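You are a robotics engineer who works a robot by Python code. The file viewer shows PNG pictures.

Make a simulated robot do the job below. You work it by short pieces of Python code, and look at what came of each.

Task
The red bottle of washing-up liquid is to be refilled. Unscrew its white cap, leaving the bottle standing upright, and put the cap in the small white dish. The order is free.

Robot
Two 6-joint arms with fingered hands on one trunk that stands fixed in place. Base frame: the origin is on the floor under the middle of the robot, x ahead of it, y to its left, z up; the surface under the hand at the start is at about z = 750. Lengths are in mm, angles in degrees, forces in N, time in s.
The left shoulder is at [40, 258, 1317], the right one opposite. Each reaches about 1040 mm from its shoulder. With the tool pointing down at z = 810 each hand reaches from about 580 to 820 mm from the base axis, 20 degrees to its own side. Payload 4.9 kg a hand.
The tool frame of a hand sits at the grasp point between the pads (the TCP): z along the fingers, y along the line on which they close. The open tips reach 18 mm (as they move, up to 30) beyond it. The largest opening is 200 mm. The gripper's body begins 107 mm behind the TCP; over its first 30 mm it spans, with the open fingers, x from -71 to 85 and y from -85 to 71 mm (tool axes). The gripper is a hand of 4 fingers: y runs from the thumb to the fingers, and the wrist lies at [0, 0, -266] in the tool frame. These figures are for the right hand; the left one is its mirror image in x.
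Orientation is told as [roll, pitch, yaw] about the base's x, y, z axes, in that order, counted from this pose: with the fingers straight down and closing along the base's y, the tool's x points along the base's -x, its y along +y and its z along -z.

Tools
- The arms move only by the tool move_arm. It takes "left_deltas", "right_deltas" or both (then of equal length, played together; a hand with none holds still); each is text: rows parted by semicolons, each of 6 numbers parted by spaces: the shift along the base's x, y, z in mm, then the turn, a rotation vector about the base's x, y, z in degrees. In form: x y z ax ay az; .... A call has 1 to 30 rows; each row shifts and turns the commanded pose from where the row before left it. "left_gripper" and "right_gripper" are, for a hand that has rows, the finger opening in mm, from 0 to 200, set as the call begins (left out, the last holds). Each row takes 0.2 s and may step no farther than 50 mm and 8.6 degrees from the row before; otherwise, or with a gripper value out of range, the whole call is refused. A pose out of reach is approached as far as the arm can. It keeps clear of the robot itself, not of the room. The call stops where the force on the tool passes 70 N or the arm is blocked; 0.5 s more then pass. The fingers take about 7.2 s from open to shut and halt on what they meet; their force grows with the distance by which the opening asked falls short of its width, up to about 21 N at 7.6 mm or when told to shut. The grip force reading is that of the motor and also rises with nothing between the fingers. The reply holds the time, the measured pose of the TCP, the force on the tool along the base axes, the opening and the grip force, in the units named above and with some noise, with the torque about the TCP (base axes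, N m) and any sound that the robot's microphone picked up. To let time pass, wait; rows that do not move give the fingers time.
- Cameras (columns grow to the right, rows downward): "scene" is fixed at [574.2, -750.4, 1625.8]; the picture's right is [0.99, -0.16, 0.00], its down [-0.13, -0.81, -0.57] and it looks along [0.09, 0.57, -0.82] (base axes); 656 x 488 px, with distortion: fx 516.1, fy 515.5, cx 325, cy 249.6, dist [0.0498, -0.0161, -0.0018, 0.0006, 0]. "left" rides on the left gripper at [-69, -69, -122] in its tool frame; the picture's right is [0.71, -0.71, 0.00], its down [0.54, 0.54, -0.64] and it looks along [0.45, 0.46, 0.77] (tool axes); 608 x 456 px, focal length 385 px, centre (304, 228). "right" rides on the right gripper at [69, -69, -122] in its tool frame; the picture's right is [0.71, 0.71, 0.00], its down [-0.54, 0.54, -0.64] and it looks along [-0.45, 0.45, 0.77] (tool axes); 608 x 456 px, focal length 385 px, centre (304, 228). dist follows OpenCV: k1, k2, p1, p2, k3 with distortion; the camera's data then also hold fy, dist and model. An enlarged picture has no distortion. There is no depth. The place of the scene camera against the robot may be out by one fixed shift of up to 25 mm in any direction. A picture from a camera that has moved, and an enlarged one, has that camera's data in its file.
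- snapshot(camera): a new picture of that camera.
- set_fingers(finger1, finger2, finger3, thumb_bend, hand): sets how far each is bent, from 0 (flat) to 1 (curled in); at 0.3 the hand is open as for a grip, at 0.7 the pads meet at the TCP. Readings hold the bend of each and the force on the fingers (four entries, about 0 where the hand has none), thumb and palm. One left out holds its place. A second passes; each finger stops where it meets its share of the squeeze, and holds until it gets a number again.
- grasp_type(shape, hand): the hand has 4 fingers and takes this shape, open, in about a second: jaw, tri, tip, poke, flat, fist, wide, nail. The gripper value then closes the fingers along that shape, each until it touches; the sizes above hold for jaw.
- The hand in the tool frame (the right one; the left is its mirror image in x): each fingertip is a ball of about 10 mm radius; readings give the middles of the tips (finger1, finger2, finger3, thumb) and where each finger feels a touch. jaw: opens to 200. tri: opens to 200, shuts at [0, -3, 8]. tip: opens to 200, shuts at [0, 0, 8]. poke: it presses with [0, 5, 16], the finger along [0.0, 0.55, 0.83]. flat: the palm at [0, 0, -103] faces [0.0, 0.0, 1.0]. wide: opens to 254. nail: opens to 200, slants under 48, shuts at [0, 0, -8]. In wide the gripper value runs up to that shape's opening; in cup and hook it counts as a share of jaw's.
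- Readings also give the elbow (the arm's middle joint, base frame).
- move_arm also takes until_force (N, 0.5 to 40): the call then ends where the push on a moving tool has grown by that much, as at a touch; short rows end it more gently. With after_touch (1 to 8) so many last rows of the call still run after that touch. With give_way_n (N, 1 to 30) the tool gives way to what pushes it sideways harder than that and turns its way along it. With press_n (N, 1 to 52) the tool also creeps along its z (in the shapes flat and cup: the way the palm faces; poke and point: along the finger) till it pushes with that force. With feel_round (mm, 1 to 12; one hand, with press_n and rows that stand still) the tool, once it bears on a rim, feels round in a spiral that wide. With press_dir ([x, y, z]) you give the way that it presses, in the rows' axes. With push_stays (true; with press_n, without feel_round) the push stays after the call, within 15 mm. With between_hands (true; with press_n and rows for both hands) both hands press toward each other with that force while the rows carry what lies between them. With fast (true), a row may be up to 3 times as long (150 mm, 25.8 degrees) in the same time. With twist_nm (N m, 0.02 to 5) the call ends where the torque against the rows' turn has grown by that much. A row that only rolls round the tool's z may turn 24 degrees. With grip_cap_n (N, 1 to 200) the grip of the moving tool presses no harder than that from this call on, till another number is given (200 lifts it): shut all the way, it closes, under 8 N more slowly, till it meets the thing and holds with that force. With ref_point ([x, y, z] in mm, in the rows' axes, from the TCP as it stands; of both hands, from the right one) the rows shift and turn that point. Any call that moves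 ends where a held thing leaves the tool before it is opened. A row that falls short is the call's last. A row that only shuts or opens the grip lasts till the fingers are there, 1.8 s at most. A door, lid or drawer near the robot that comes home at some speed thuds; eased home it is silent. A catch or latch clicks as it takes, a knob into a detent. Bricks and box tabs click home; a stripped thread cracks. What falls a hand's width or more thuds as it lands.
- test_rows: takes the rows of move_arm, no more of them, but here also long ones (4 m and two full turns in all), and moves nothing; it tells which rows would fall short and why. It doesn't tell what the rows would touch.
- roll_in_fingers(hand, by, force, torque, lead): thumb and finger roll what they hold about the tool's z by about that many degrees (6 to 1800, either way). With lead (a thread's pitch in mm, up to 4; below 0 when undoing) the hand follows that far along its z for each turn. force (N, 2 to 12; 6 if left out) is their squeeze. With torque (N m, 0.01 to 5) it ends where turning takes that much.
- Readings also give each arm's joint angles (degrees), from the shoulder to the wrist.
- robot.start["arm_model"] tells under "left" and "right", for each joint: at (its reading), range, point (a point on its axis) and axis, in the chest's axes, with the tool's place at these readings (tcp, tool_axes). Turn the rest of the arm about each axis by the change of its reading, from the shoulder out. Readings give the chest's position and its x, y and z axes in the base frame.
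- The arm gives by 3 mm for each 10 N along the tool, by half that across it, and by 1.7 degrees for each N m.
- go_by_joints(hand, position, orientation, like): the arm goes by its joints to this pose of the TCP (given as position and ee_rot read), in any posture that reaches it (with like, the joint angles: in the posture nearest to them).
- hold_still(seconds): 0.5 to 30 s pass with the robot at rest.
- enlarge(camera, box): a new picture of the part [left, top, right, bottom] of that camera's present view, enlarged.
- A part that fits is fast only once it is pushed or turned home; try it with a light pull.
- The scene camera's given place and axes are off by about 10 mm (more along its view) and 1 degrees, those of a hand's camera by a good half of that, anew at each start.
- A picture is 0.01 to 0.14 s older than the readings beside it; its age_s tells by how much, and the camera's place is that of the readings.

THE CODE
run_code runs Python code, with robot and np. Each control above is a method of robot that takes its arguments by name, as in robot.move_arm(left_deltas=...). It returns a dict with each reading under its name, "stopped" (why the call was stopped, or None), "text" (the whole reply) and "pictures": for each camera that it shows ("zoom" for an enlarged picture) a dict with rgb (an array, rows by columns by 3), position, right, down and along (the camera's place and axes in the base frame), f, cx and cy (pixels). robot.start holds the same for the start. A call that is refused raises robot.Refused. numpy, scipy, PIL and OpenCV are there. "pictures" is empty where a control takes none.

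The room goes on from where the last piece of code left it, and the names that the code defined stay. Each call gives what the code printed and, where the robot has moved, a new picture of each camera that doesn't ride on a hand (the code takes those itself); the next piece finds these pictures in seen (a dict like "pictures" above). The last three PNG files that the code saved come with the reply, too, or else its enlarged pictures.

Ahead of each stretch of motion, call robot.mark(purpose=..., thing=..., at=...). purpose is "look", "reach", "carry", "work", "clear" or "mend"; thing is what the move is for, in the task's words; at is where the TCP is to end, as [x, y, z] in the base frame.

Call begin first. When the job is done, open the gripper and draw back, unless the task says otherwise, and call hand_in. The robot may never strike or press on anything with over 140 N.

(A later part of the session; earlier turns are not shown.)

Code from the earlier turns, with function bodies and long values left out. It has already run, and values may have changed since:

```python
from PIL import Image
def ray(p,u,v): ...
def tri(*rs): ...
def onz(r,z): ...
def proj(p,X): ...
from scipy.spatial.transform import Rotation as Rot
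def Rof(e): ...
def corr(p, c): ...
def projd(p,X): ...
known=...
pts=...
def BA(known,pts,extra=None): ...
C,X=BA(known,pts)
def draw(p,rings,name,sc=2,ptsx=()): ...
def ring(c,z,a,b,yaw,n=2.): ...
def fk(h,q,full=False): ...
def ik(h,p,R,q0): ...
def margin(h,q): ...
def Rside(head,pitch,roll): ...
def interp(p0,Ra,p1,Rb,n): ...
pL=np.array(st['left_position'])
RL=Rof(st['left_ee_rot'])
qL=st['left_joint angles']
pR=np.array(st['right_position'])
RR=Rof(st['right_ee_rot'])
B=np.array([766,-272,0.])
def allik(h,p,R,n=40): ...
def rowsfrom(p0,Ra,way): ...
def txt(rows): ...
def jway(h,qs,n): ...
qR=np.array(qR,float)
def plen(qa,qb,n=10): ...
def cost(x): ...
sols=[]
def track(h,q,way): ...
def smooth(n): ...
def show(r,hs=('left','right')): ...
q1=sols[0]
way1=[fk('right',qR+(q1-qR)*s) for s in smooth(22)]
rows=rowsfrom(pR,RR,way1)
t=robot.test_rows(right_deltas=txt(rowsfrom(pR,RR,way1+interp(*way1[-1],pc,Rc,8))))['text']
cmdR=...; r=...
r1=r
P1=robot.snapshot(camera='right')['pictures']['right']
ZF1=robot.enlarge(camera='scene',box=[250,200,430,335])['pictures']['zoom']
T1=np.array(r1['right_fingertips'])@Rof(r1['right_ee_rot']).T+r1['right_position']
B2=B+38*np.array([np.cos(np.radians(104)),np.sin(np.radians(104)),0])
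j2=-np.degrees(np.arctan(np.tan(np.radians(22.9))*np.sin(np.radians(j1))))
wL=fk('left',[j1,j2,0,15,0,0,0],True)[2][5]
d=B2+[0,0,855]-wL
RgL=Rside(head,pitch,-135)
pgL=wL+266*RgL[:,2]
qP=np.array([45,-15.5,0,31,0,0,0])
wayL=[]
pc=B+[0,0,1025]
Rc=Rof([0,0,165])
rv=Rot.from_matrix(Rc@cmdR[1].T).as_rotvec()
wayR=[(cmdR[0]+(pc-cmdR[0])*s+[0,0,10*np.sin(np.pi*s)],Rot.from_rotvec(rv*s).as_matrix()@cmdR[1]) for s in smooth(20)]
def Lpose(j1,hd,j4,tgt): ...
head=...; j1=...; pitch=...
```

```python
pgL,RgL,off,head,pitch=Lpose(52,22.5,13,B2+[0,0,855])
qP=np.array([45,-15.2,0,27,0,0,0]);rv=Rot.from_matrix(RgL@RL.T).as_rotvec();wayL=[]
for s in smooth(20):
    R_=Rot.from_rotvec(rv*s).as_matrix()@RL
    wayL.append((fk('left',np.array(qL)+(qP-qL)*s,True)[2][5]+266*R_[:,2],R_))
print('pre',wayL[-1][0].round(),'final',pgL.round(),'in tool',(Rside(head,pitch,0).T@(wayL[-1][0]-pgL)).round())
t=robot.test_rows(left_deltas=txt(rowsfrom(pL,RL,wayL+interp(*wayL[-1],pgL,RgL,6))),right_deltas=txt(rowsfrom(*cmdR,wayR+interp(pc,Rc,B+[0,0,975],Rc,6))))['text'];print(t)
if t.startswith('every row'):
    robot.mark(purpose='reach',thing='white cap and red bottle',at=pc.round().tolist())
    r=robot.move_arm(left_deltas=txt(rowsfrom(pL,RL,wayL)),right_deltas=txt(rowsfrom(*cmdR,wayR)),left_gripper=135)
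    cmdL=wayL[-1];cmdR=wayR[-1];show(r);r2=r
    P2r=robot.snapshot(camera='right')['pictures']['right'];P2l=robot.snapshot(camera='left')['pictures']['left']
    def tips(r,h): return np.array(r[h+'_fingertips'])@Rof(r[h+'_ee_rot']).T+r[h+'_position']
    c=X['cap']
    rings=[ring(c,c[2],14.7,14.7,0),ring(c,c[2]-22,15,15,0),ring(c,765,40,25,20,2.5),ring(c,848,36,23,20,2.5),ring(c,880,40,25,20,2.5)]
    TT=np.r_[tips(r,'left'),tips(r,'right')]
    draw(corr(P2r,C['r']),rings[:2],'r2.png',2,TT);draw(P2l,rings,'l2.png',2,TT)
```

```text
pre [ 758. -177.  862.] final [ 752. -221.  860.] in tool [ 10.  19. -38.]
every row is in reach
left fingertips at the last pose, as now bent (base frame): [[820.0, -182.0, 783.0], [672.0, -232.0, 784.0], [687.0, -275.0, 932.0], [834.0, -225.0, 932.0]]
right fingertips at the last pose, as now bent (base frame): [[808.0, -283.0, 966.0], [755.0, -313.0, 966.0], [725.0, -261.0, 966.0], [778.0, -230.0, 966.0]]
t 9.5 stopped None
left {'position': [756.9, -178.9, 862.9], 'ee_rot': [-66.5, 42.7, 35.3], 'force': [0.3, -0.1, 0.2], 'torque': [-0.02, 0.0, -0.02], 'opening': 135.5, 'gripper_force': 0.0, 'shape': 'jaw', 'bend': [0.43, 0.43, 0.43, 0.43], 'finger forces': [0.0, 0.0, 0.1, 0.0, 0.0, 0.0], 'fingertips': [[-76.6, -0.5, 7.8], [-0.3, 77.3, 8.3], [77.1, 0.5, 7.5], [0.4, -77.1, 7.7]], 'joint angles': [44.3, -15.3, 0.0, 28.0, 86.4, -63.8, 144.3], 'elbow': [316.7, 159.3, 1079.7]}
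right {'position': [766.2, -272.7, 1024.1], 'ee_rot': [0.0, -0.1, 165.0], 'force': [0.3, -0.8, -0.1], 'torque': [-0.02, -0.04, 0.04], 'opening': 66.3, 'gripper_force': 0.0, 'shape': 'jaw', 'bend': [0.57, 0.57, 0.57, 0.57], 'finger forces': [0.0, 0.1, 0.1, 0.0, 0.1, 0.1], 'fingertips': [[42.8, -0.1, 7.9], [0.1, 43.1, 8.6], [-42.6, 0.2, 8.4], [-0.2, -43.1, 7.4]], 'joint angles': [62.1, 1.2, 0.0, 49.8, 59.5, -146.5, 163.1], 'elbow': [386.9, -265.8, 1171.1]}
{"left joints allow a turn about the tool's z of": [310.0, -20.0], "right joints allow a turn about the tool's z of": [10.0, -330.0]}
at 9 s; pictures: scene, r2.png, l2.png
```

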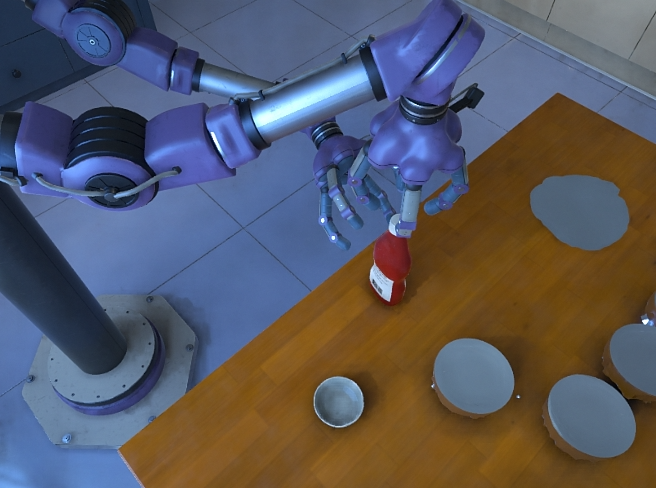

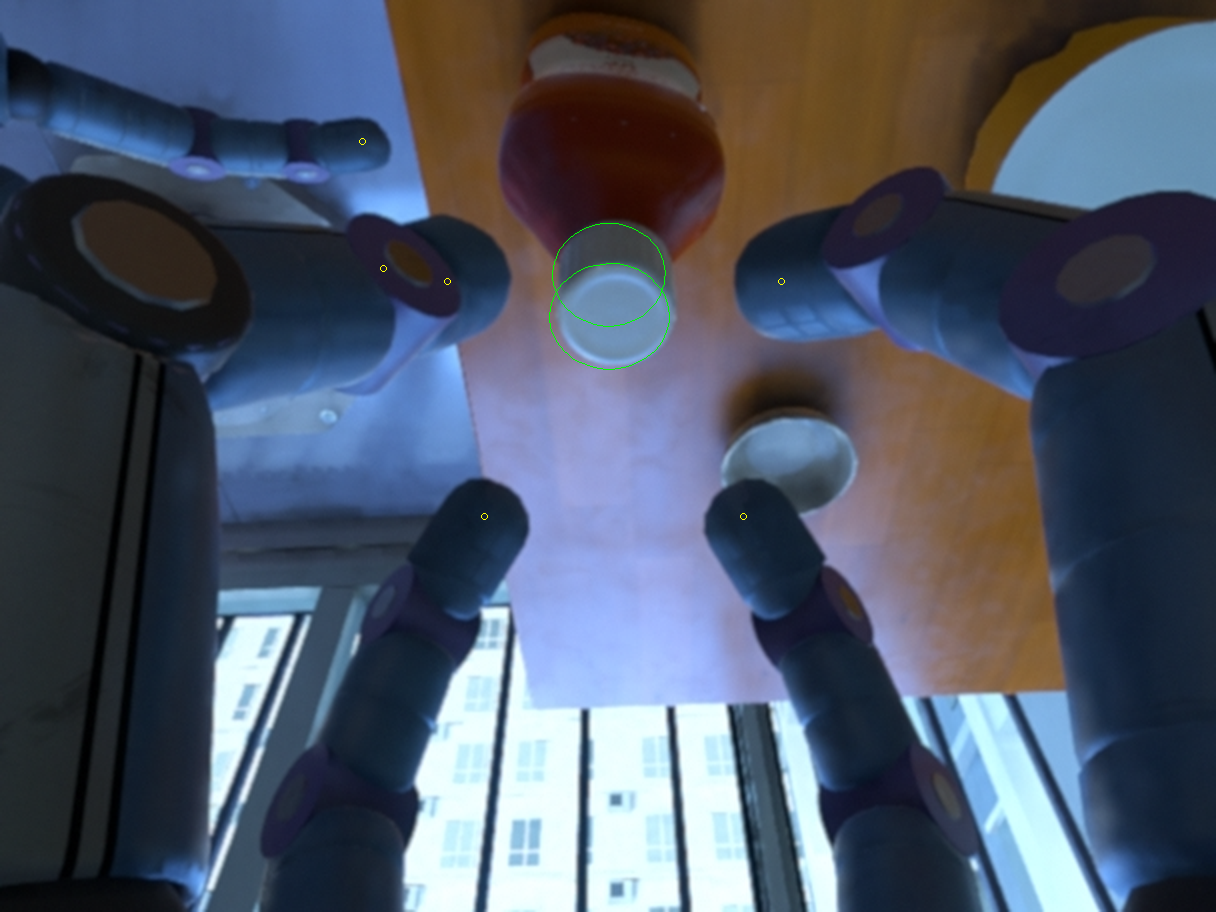

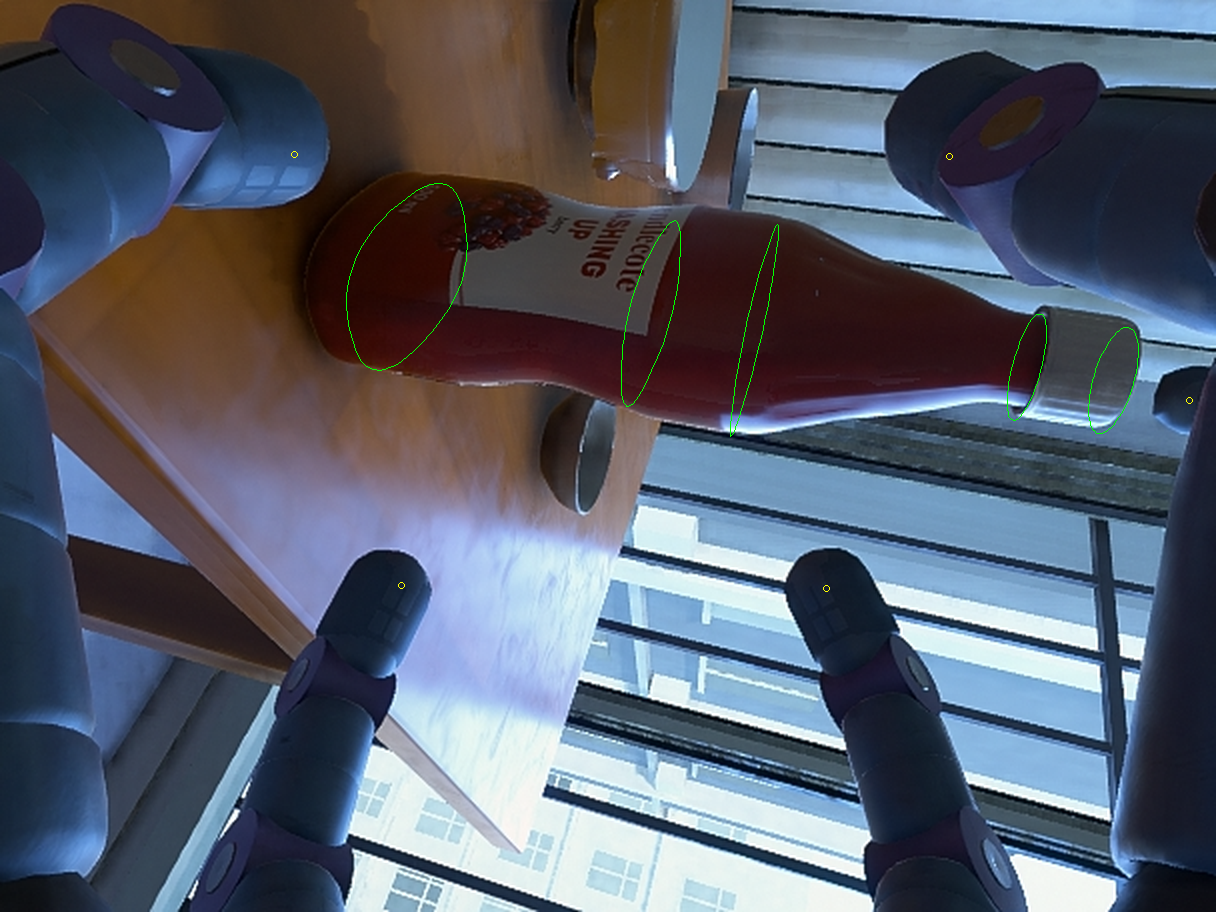

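```python
def near(p,T,uv):
    i=np.argmin(np.linalg.norm(projd(p,T)-uv,axis=1));return T[i]
tl,tr=tips(r2,'left'),tips(r2,'right')
kn=list(known)
for uv,s in [((486,522),1.5),((747,521),1.5),((447,279),3),((795,281),3)]:
    uv=np.array(uv)/2;kn.append(('r',P2r,uv,near(P2r,tr,uv),s))
uv=np.array((363,144))/2;kn.append(('r',P2r,uv,near(P2r,tl,uv),2))
for uv,s in [((391,590),1.5),((825,588),1.5),((265,145),4),((948,135),4)]:
    uv=np.array(uv)/2;kn.append(('l',P2l,uv,near(P2l,tl,uv),s))
uv=np.array((1187,401))/2;kn.append(('l',P2l,uv,near(P2l,tr,uv),3))
for uv in [(531,317),(628,787),(522,532),(638,575)]:
    uv=np.array(uv)/2;kn.append(('s',ZF1,uv,near(corr(ZF1,C['s']),T1,uv),3))
pt=dict(pts);pt['cap']=pts['cap']+[('r',P2r,(308,159),1.5),('l',P2l,(558,186),3)]
pt['dish']=pts['dish']+[('r',P2r,(395,233),2),('l',P2l,(297.5,226),3)]
C,X=BA(kn,pt)
c=X['cap']
rings=[ring(c,c[2],14.7,14.7,0),ring(c,c[2]-22,15,15,0),ring(c,757,39,24,20,2.5),ring(c,790,41,26,20,2.5),ring(c,825,34,22,20,2.5),ring(c,848,38,24,20,2.5),ring(c,880,41,26,20,2.5)]
draw(corr(P2r,C['r']),rings+[ring(X['dish'],X['dish'][2],42,42,0)],'r2.png',2,TT);draw(corr(P2l,C['l']),rings+[ring(X['dish'],X['dish'][2],42,42,0)],'l2.png',2,TT)
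```

```text
cost 13.47975700995023 {'s': array([-18.18,  -1.83,  -8.93,  -0.48,   0.73,   0.49]), 'r': array([-3.19, -2.3 ,  4.18, -0.12,  0.46, -0.21]), 'l': array([1.6 , 0.79, 4.36, 0.16, 0.1 , 0.35])}
cap [ 766.4 -272.2  977.5] [0.6 0.6 0.8]
dish [ 631.9 -481.   779. ] [1.1 1.  2.2]
dishb [ 631.3 -482.2  767.8] [1.8 1.9 5.6]
lBR [ 764.  -308.9  774.7] [1.6 1.6 3. ]
lTR [ 762.6 -308.   848.5] [1.3 1.4 2.3]
bBR [ 750.5 -296.3  782.2] [1.8 2.  3.5]
bTR [ 749.9 -297.3  800.5] [1.7 1.9 3.3]
bTL [ 738.7 -267.4  798.7] [1.7 2.1 3.4]
corner [1347.7  229.1  749.8] [6.2 6.5 4.4]
[-0.3 -0.  -0.6  0.3  0.9 -0.2  0.3 -0.9 -0.5 -0.8 -0.1  0.1 -0.4  0.7
  0.6 -0.3  0.1 -0.9  0.2 -0.4  0.6  0.7 -1.1  0.4  0.1 -1.  -0.2 -0.5
 -0.1  0.5  0.6 -0.2 -0.   0.8  0.9 -0.8 -0.5  0.8 -0.4 -0.8 -0.2  0.6
  0.2  0.   0.5  0.2  0.1  0.1 -0.4  0.3 -0.4  0.3 -0.   0.  -0.1  0.1
 -0.6  0.2 -0.2 -0.3  0.  -0.1 -0.1 -0.1  0.1  0.3  0.3  0.2 -0.  -0.
 -0.  -0.  -0.1 -0.4 -0.4 -0.3  0.1  0.5  0.5  0.3  0.   0.1  0.1  0.
 -0.4 -0.7 -0.8 -0.2 -0. ]
at 9 s; pictures: r2.png, l2.png
```

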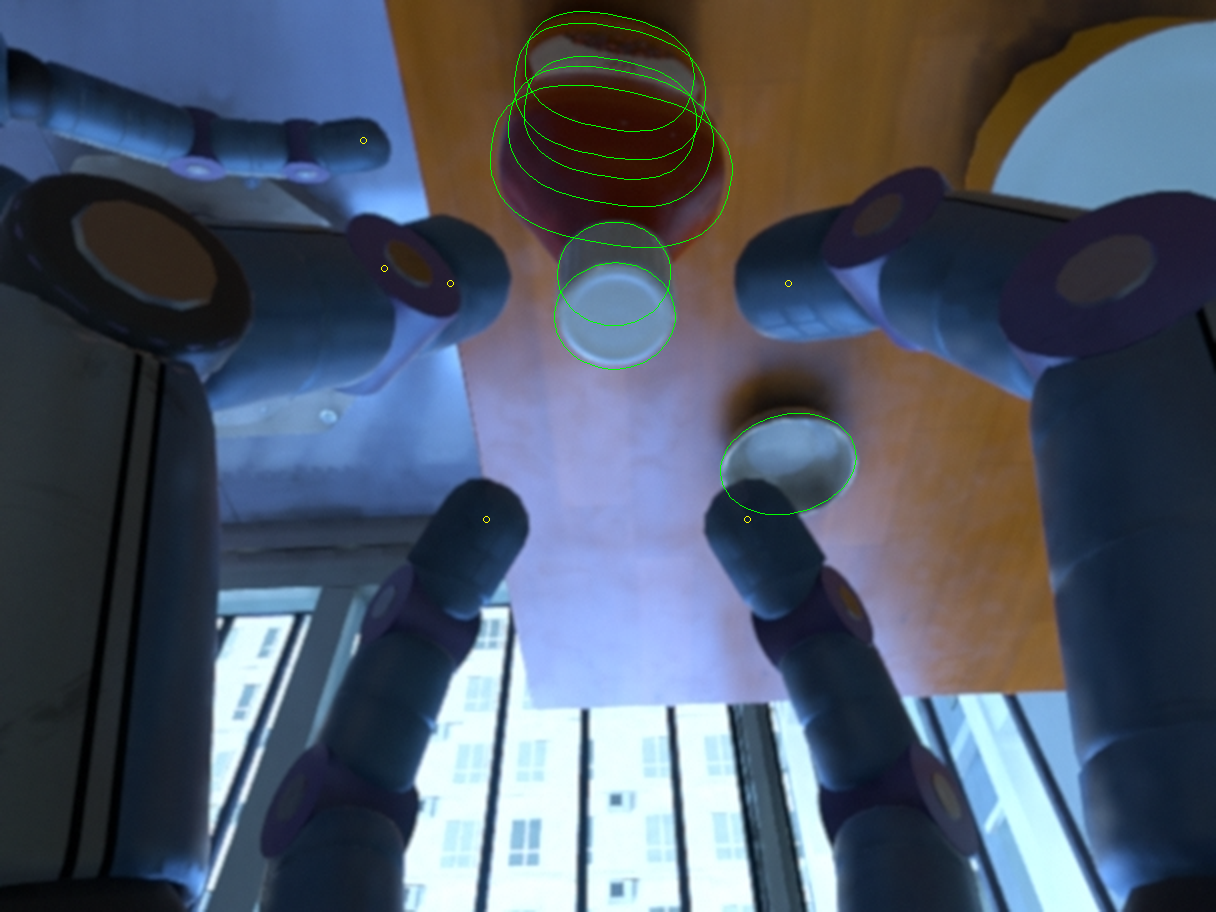

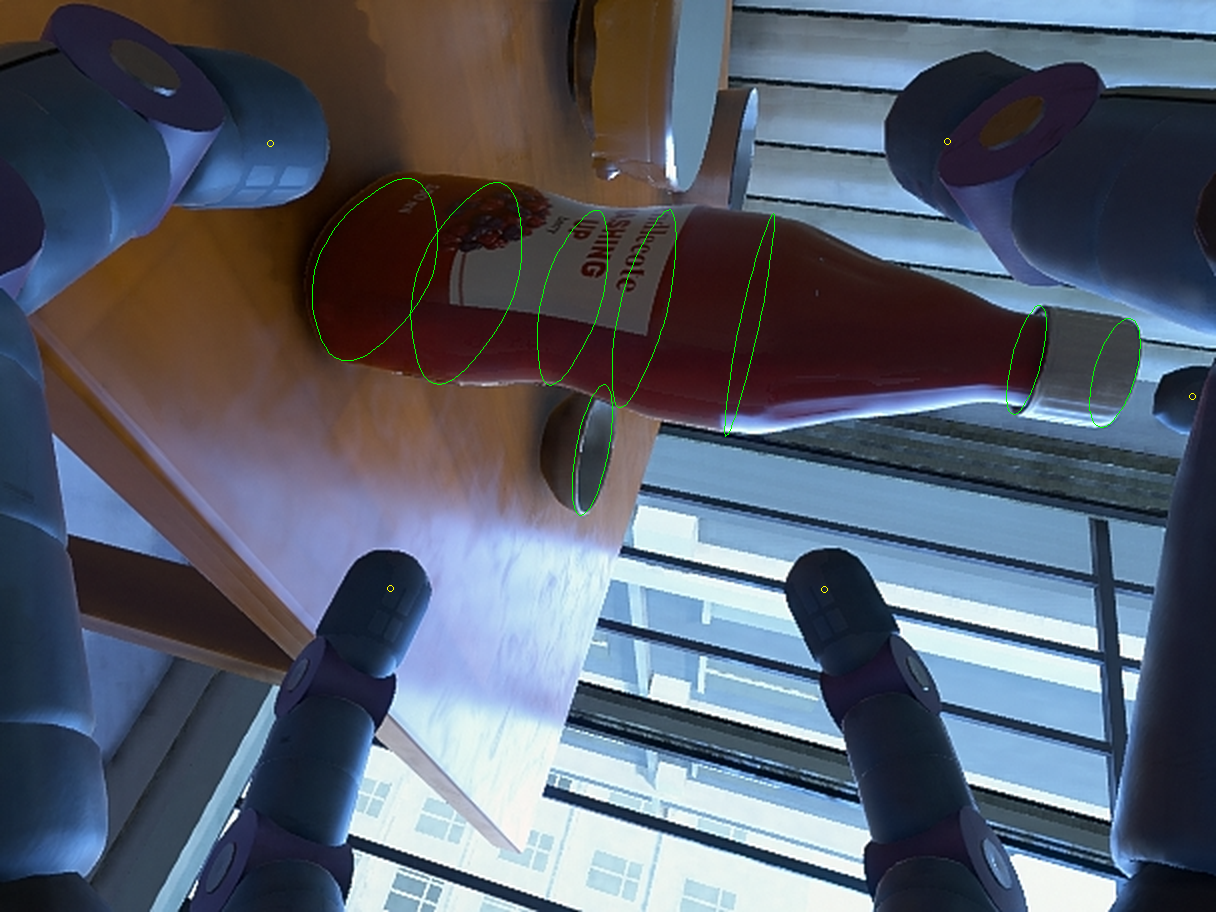

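```python
def sway(a,p1,R1,n):
    rv=Rot.from_matrix(R1@a[1].T).as_rotvec()
    return [(a[0]+(np.array(p1)-a[0])*s,Rot.from_rotvec(rv*s).as_matrix()@a[1]) for s in smooth(n)]
def go(L=None,R=None,**k):
    global cmdL,cmdR
    if L is not None: k['left_deltas']=txt(rowsfrom(*cmdL,L))
    if R is not None: k['right_deltas']=txt(rowsfrom(*cmdR,R))
    r=robot.move_arm(**k)
    if L is not None: cmdL=L[-1] if not r['stopped'] else (np.array(r['left_position']),Rof(r['left_ee_rot']))
    if R is not None: cmdR=R[-1] if not r['stopped'] else (np.array(r['right_position']),Rof(r['right_ee_rot']))
    return r
def pics(box=(310,130,470,320)):
    global Pl,Pr,Zs
    Pl=robot.snapshot(camera='left')['pictures']['left'];Pr=robot.snapshot(camera='right')['pictures']['right']
    Zs=robot.enlarge(camera='scene',box=list(box))['pictures']['zoom']
    draw(Pl,[],'l.png');draw(Pr,[],'r.png');draw(Zs,[],'s.png')
robot.mark(purpose='reach',thing='white cap',at=[766,-272,975])
r=go(L=sway(cmdL,pgL,RgL,6),R=sway(cmdR,[766.3,-271.8,975],Rc,6),left_gripper=125,right_gripper=42);show(r)
if not r['stopped'] and np.linalg.norm(np.array(r['right_position'])-[766.4,-272.2,974.5])<2.5:
    r=go(R=[cmdR],right_gripper=0);show(r,['right'])
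pics()
```

```text
t 11.1 stopped None
left {'position': [750.5, -221.1, 858.9], 'ee_rot': [-66.5, 42.6, 35.2], 'force': [0.5, -0.2, 0.2], 'torque': [0.01, -0.01, 0.02], 'opening': 124.2, 'gripper_force': 0.0, 'shape': 'jaw', 'bend': [0.45, 0.45, 0.45, 0.45], 'finger forces': [0.1, 0.0, 0.0, 0.0, 0.0, 0.0], 'fingertips': [[-72.0, -0.5, 8.4], [0.1, 72.4, 7.9], [71.9, -0.5, 8.0], [0.2, -71.8, 8.1]], 'joint angles': [49.5, -18.3, 0.0, 17.2, 88.2, -57.8, 136.7], 'elbow': [331.2, 142.0, 1112.4]}
right {'position': [766.5, -272.6, 974.4], 'ee_rot': [-0.1, 0.0, 165.1], 'force': [0.4, 0.1, 0.2], 'torque': [0.0, -0.02, 0.03], 'opening': 41.4, 'gripper_force': 0.1, 'shape': 'jaw', 'bend': [0.63, 0.63, 0.63, 0.62], 'finger forces': [0.0, 0.0, 0.0, 0.0, 0.0, 0.0], 'fingertips': [[28.6, -0.4, 7.6], [0.2, 28.2, 8.4], [-29.2, 0.1, 6.5], [0.9, -28.9, 7.8]], 'joint angles': [59.2, 1.2, 0.0, 47.8, 52.0, -136.4, 155.5], 'elbow': [376.3, -266.0, 1155.3]}
{"left joints allow a turn about the tool's z of": [310.0, -40.0], "right joints allow a turn about the tool's z of": [10.0, -320.0]}
t 13.1 stopped None
right {'position': [767.8, -273.0, 973.1], 'ee_rot': [-0.1, 0.0, 165.1], 'force': [-0.2, 0.3, 0.3], 'mean force': [0.03, 0.17, 0.41], 'torque': [0.04, -0.05, 0.02], 'opening': 26.0, 'gripper_force': 15.5, 'shape': 'jaw', 'bend': [0.66, 0.66, 0.65, 0.65], 'finger forces': [13.0, 13.3, 13.4, 0.0, 14.1, 0.0], 'fingertips': [[20.5, 0.6, 7.6], [-0.3, 21.7, 8.2], [-23.1, 1.3, 8.4], [0.4, -22.0, 8.0]], 'touch': [[14.9, 0.0, 7.8], [1.0, 14.8, 8.3], [-15.3, -0.9, 7.9], [-0.5, -14.0, 7.7]], 'joint angles': [59.2, 1.2, 0.0, 47.9, 52.0, -136.5, 155.5], 'elbow': [376.3, -266.0, 1155.3]}
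{"right joints allow a turn about the tool's z of": [10.0, -320.0]}
at 13 s; pictures: scene, l.png, r.png, s.png
```

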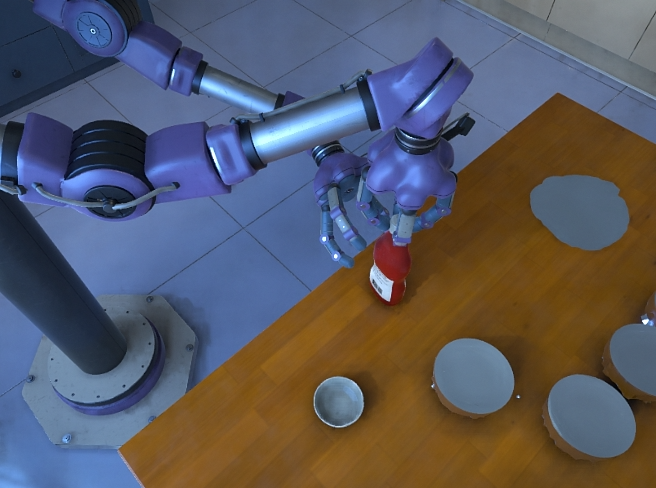

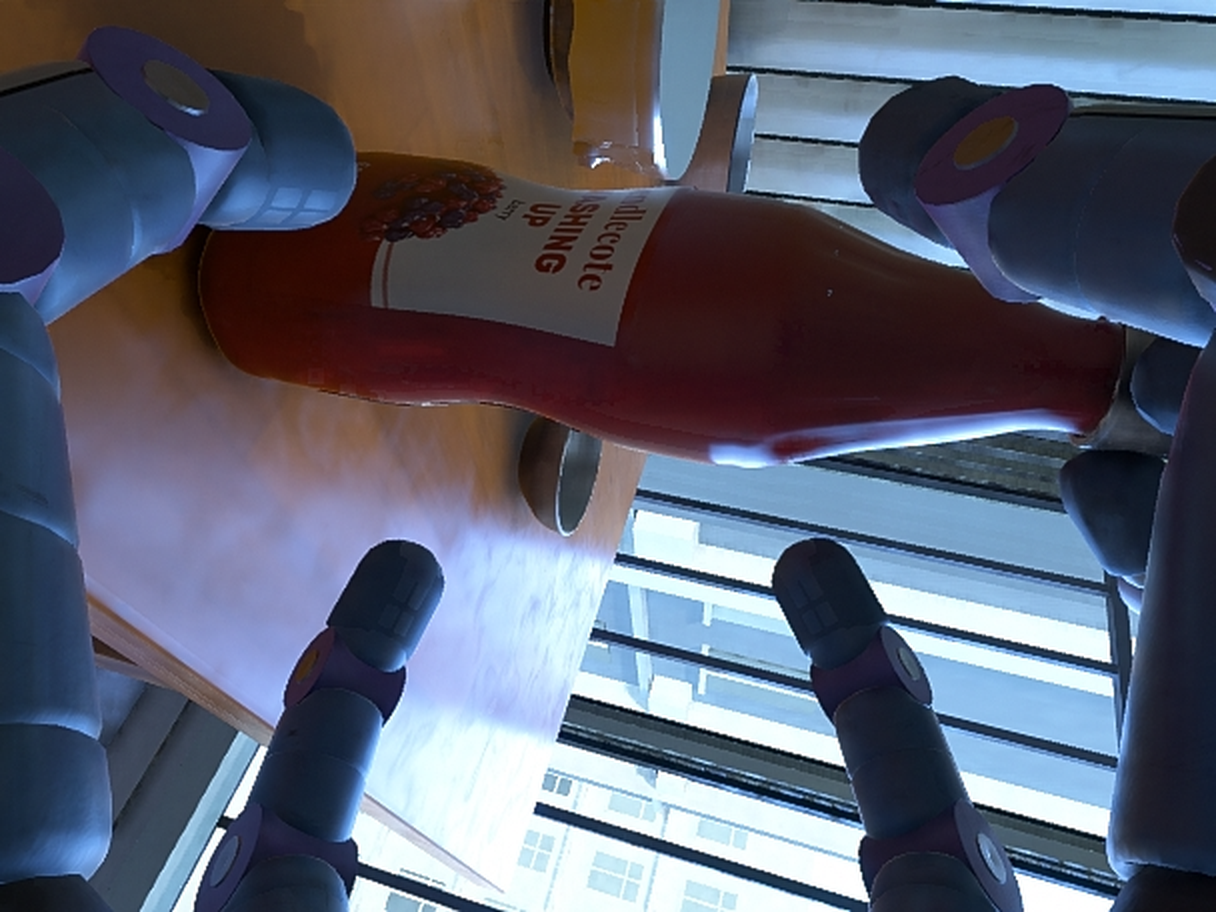

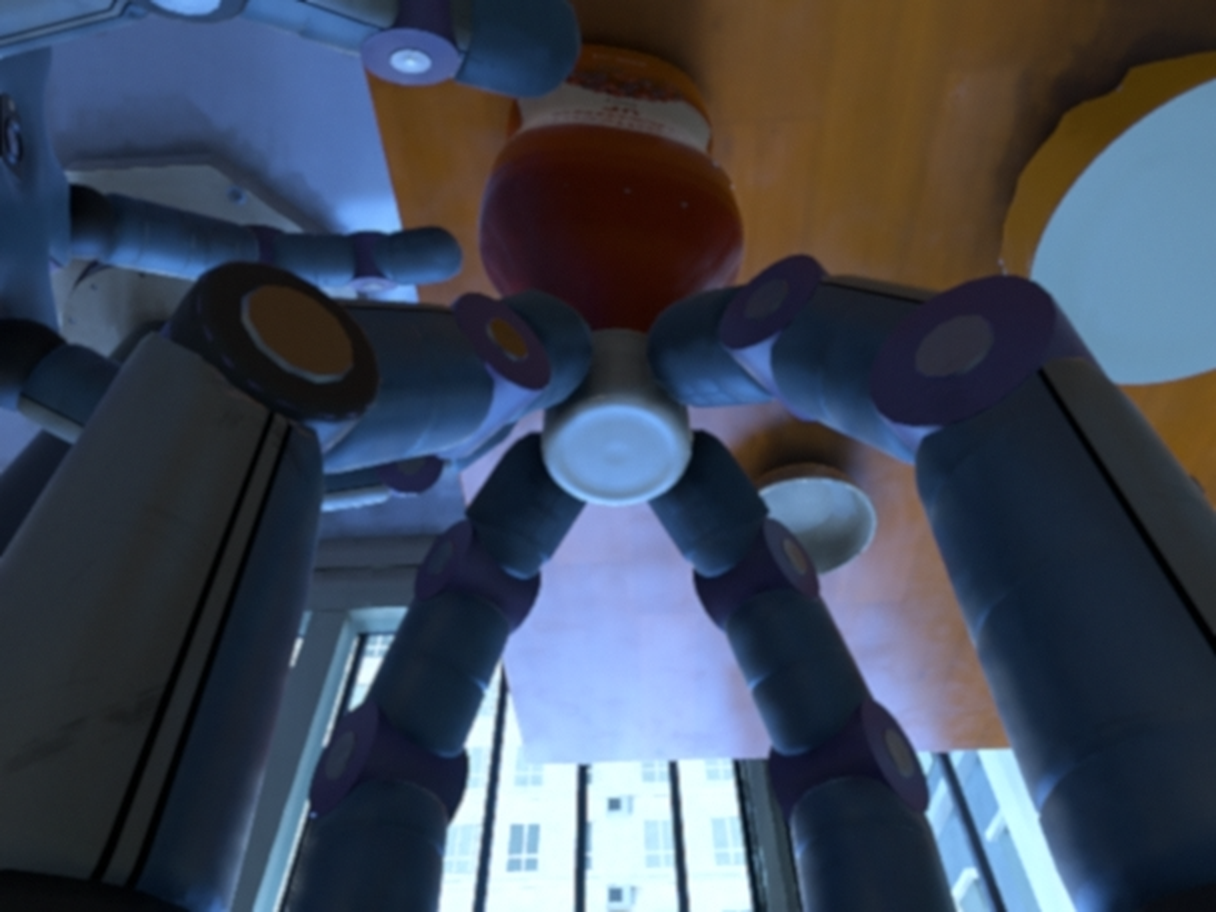

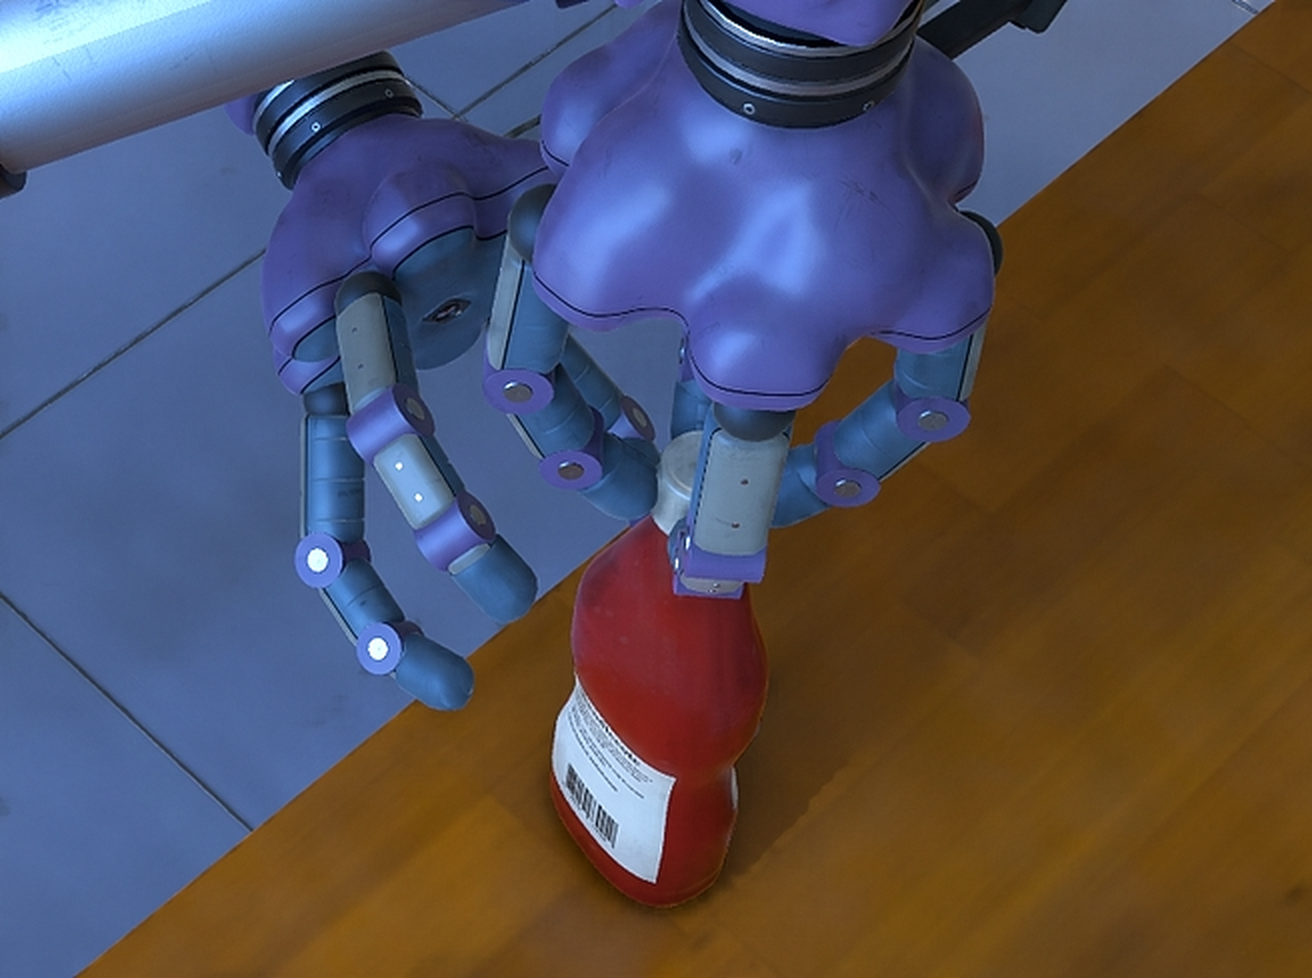

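```python
print(fk('left',r['left_joint angles'])[0],r['left_position'],r['left_joint angles'])
p0=cmdR[0].copy();dv=np.array([-11,38.6,0])
way=[(p0+dv*s+[0,0,z],Rc) for s,z in [(0,3),(.08,6),(.3,7),(.6,7),(.86,6),(.98,4),(1,1.5),(1,0)]]
turn=[(way[-1][0],Rot.from_euler('z',a,degrees=True).as_matrix()@Rc) for a in np.arange(20,321,20)]
t=robot.test_rows(right_deltas=txt(rowsfrom(*cmdR,way+turn)))['text'];print(t)
if t.startswith('every row'):
    robot.mark(purpose='carry',thing='red bottle',at=way[-1][0].round().tolist())
    r=go(R=way);show(r)
    pics()
```

```text
[ 750.0234769  -220.42214958  857.75662901] [750.9, -220.6, 858.6] [49.5, -18.2, 0.0, 17.1, 88.2, -57.8, 136.7]
every row is in reach
right fingertips at the last pose, as now bent (base frame): [[768.0, -251.0, 966.0], [738.0, -246.0, 966.0], [742.0, -215.0, 966.0], [774.0, -221.0, 966.0]]
t 15.0 stopped None
left {'position': [750.9, -220.7, 858.6], 'ee_rot': [-66.4, 42.6, 35.3], 'force': [0.0, -0.3, -0.4], 'torque': [0.02, -0.04, 0.01], 'opening': 124.2, 'gripper_force': 0.0, 'shape': 'jaw', 'bend': [0.45, 0.45, 0.45, 0.45], 'finger forces': [0.0, 0.0, 0.0, 0.1, 0.0, 0.0], 'fingertips': [[-72.0, -0.5, 8.4], [0.1, 72.4, 7.9], [71.9, -0.5, 8.0], [0.2, -71.8, 8.1]], 'joint angles': [49.5, -18.2, 0.0, 17.1, 88.2, -57.8, 136.7], 'elbow': [331.2, 142.0, 1112.4]}
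right {'position': [755.3, -233.9, 974.6], 'ee_rot': [-0.1, 0.0, 165.1], 'force': [-0.3, 0.0, -4.8], 'torque': [-0.01, -0.01, -0.03], 'opening': 25.9, 'gripper_force': 21.0, 'shape': 'jaw', 'bend': [0.66, 0.66, 0.65, 0.65], 'finger forces': [17.4, 17.9, 18.5, 0.0, 19.6, 0.1], 'fingertips': [[21.3, -0.1, 7.3], [-0.2, 21.2, 5.9], [-22.4, -0.1, 8.4], [0.4, -22.0, 8.0]], 'touch': [[14.1, 0.5, 7.3], [-0.3, 14.9, 7.5], [-16.3, -0.5, 8.0], [-0.1, -14.7, 6.9]], 'joint angles': [56.5, -2.3, 0.0, 53.0, 53.4, -141.2, 161.2], 'elbow': [368.5, -246.3, 1137.1]}
{"right joints allow a turn about the tool's z of": [10.0, -330.0]}
at 15 s; pictures: scene, l.png, r.png, s.png
```

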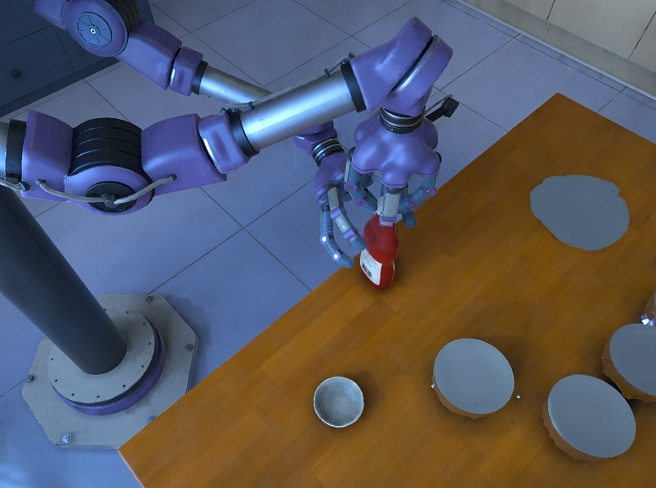

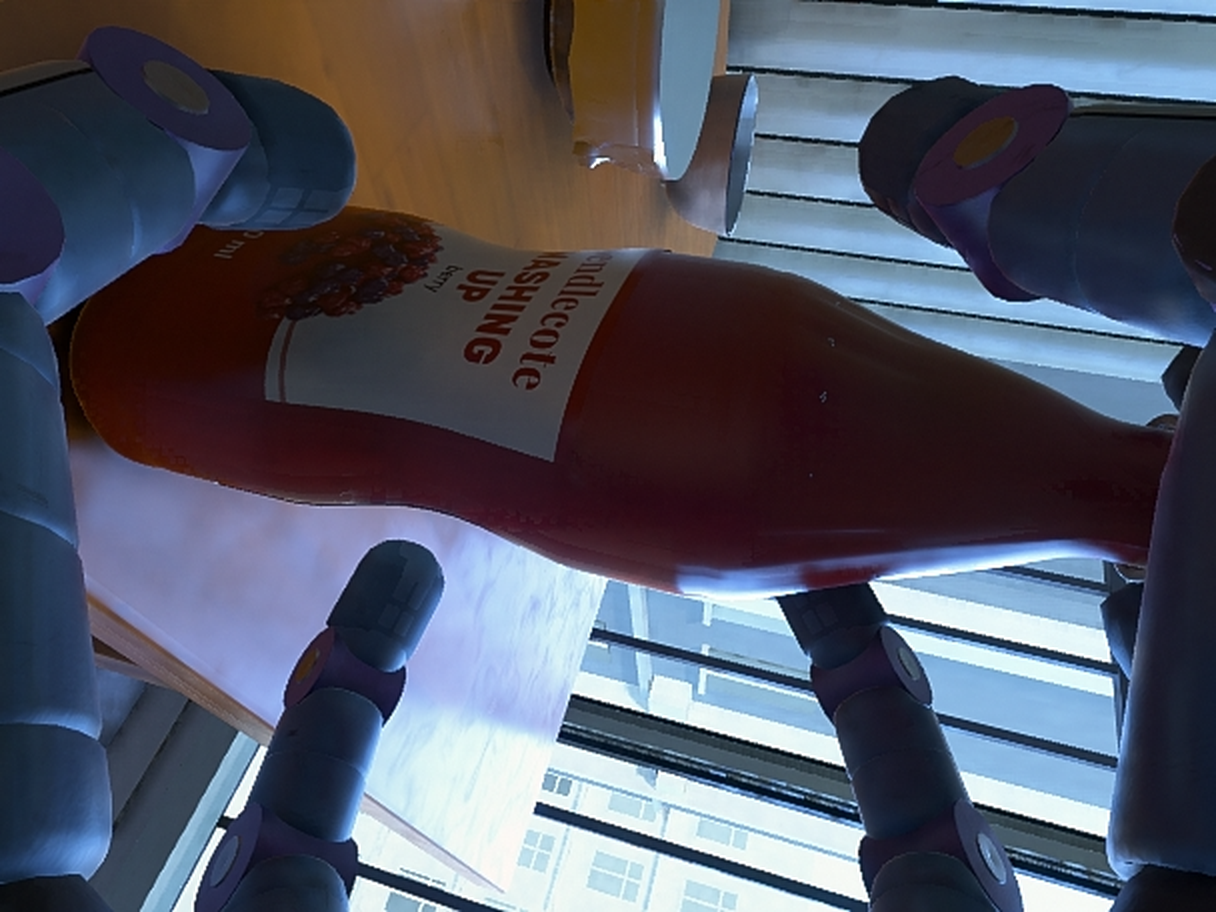

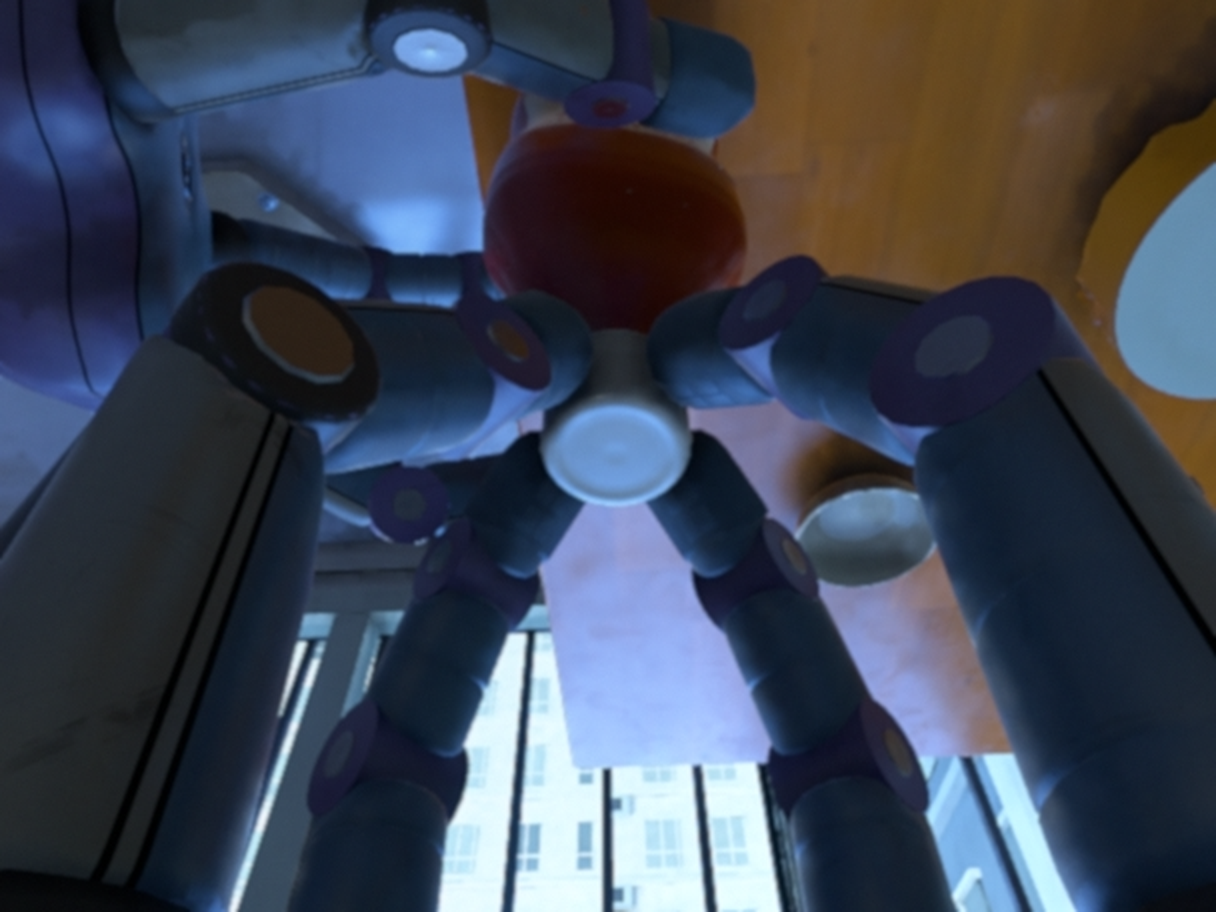

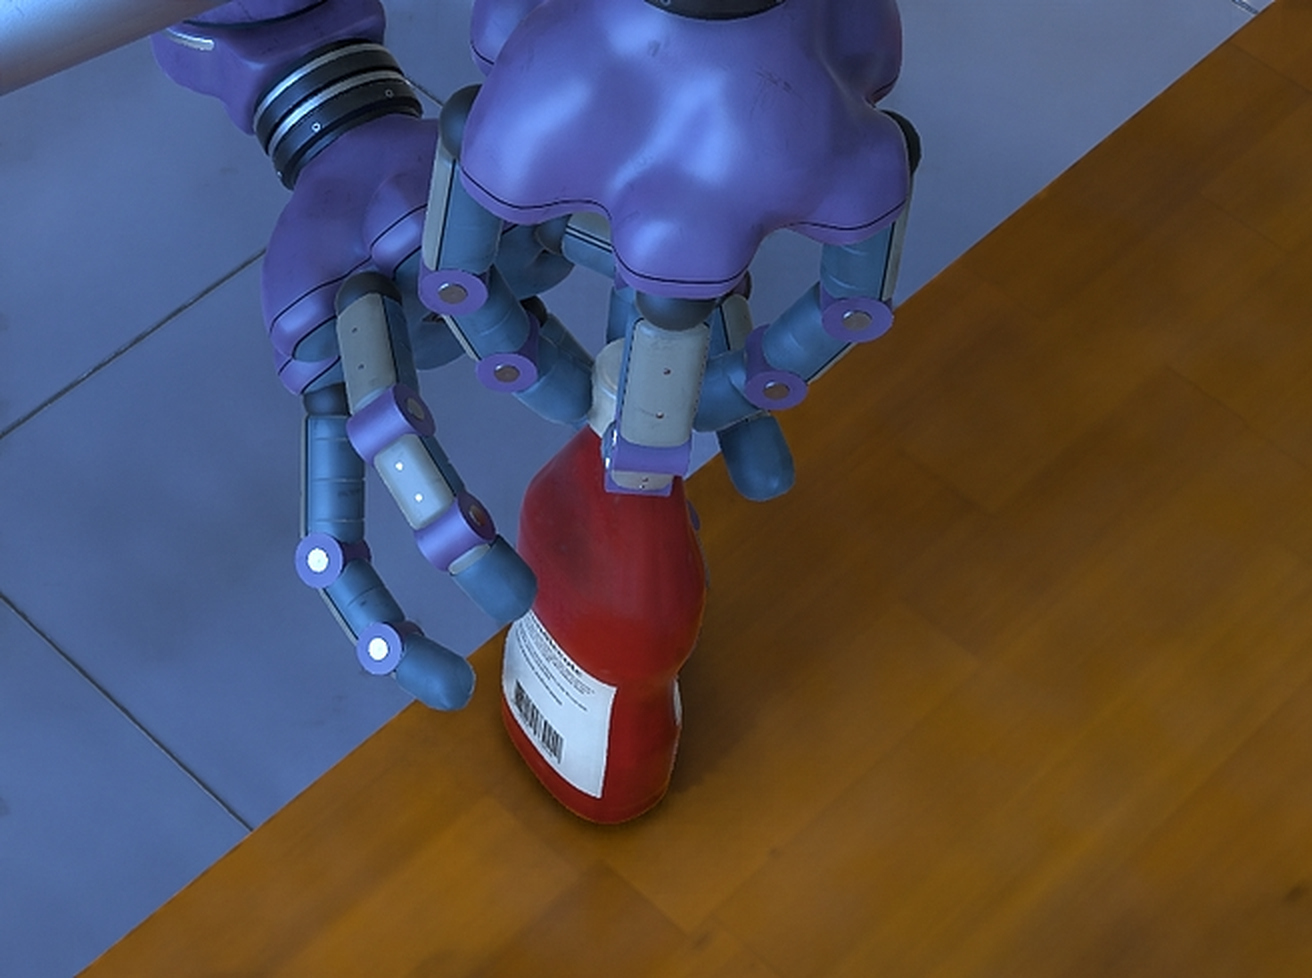

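```python
robot.mark(purpose='reach',thing='red bottle',at=pgL.round().tolist())
p0=cmdR[0].copy()
r=go(L=[cmdL]*12,R=[(p0+[0,0,-1],Rc)]+[(p0+[0,0,-1.6],Rc)]*11,left_gripper=0);show(r)
print(tips(r,'left').round())
pics()
```

```text
t 17.9 stopped None
left {'position': [749.9, -222.4, 859.0], 'ee_rot': [-66.4, 42.7, 35.4], 'force': [1.2, -1.6, 0.1], 'mean force': [0.03, 0.26, 0.09], 'torque': [0.03, 0.07, 0.05], 'opening': 67.3, 'gripper_force': 21.0, 'shape': 'jaw', 'bend': [0.59, 0.59, 0.57, 0.56], 'finger forces': [9.8, 10.2, 10.2, 0.1, 11.0, 0.0], 'fingertips': [[-38.4, -1.5, 7.5], [0.2, 38.4, 7.2], [43.7, 0.9, 6.8], [0.6, -43.7, 7.2]], 'touch': [[-32.0, 3.5, 7.8], [-3.4, 32.2, 7.8], [37.3, -2.9, 7.1], [4.1, -37.9, 6.6]], 'joint angles': [49.8, -18.2, 0.0, 16.7, 88.3, -57.7, 136.5], 'elbow': [333.8, 142.8, 1113.3]}
right {'position': [755.3, -233.9, 974.2], 'ee_rot': [-0.1, 0.0, 165.1], 'force': [-0.9, 0.4, -2.7], 'mean force': [-0.11, -0.05, -4.11], 'torque': [0.07, 0.02, -0.02], 'opening': 25.9, 'gripper_force': 21.5, 'shape': 'jaw', 'bend': [0.66, 0.66, 0.65, 0.65], 'finger forces': [16.9, 17.9, 19.2, 0.0, 20.6, 0.0], 'fingertips': [[21.3, -0.1, 7.3], [-1.2, 21.3, 7.2], [-22.4, -0.1, 8.4], [0.4, -22.0, 8.0]], 'touch': [[13.9, 1.1, 6.5], [0.5, 14.6, 6.8], [-15.8, -0.4, 7.5], [0.1, -15.0, 7.5]], 'joint angles': [56.4, -2.3, 0.0, 53.0, 53.3, -140.9, 161.0], 'elbow': [368.5, -246.3, 1137.1]}
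{"left joints allow a turn about the tool's z of": [310.0, -40.0], "right joints allow a turn about the tool's z of": [10.0, -330.0]}
[[ 776. -213.  832.]
 [ 724. -230.  831.]
 [ 725. -247.  886.]
 [ 784. -228.  887.]]
at 18 s; pictures: scene, l.png, r.png, s.png
```

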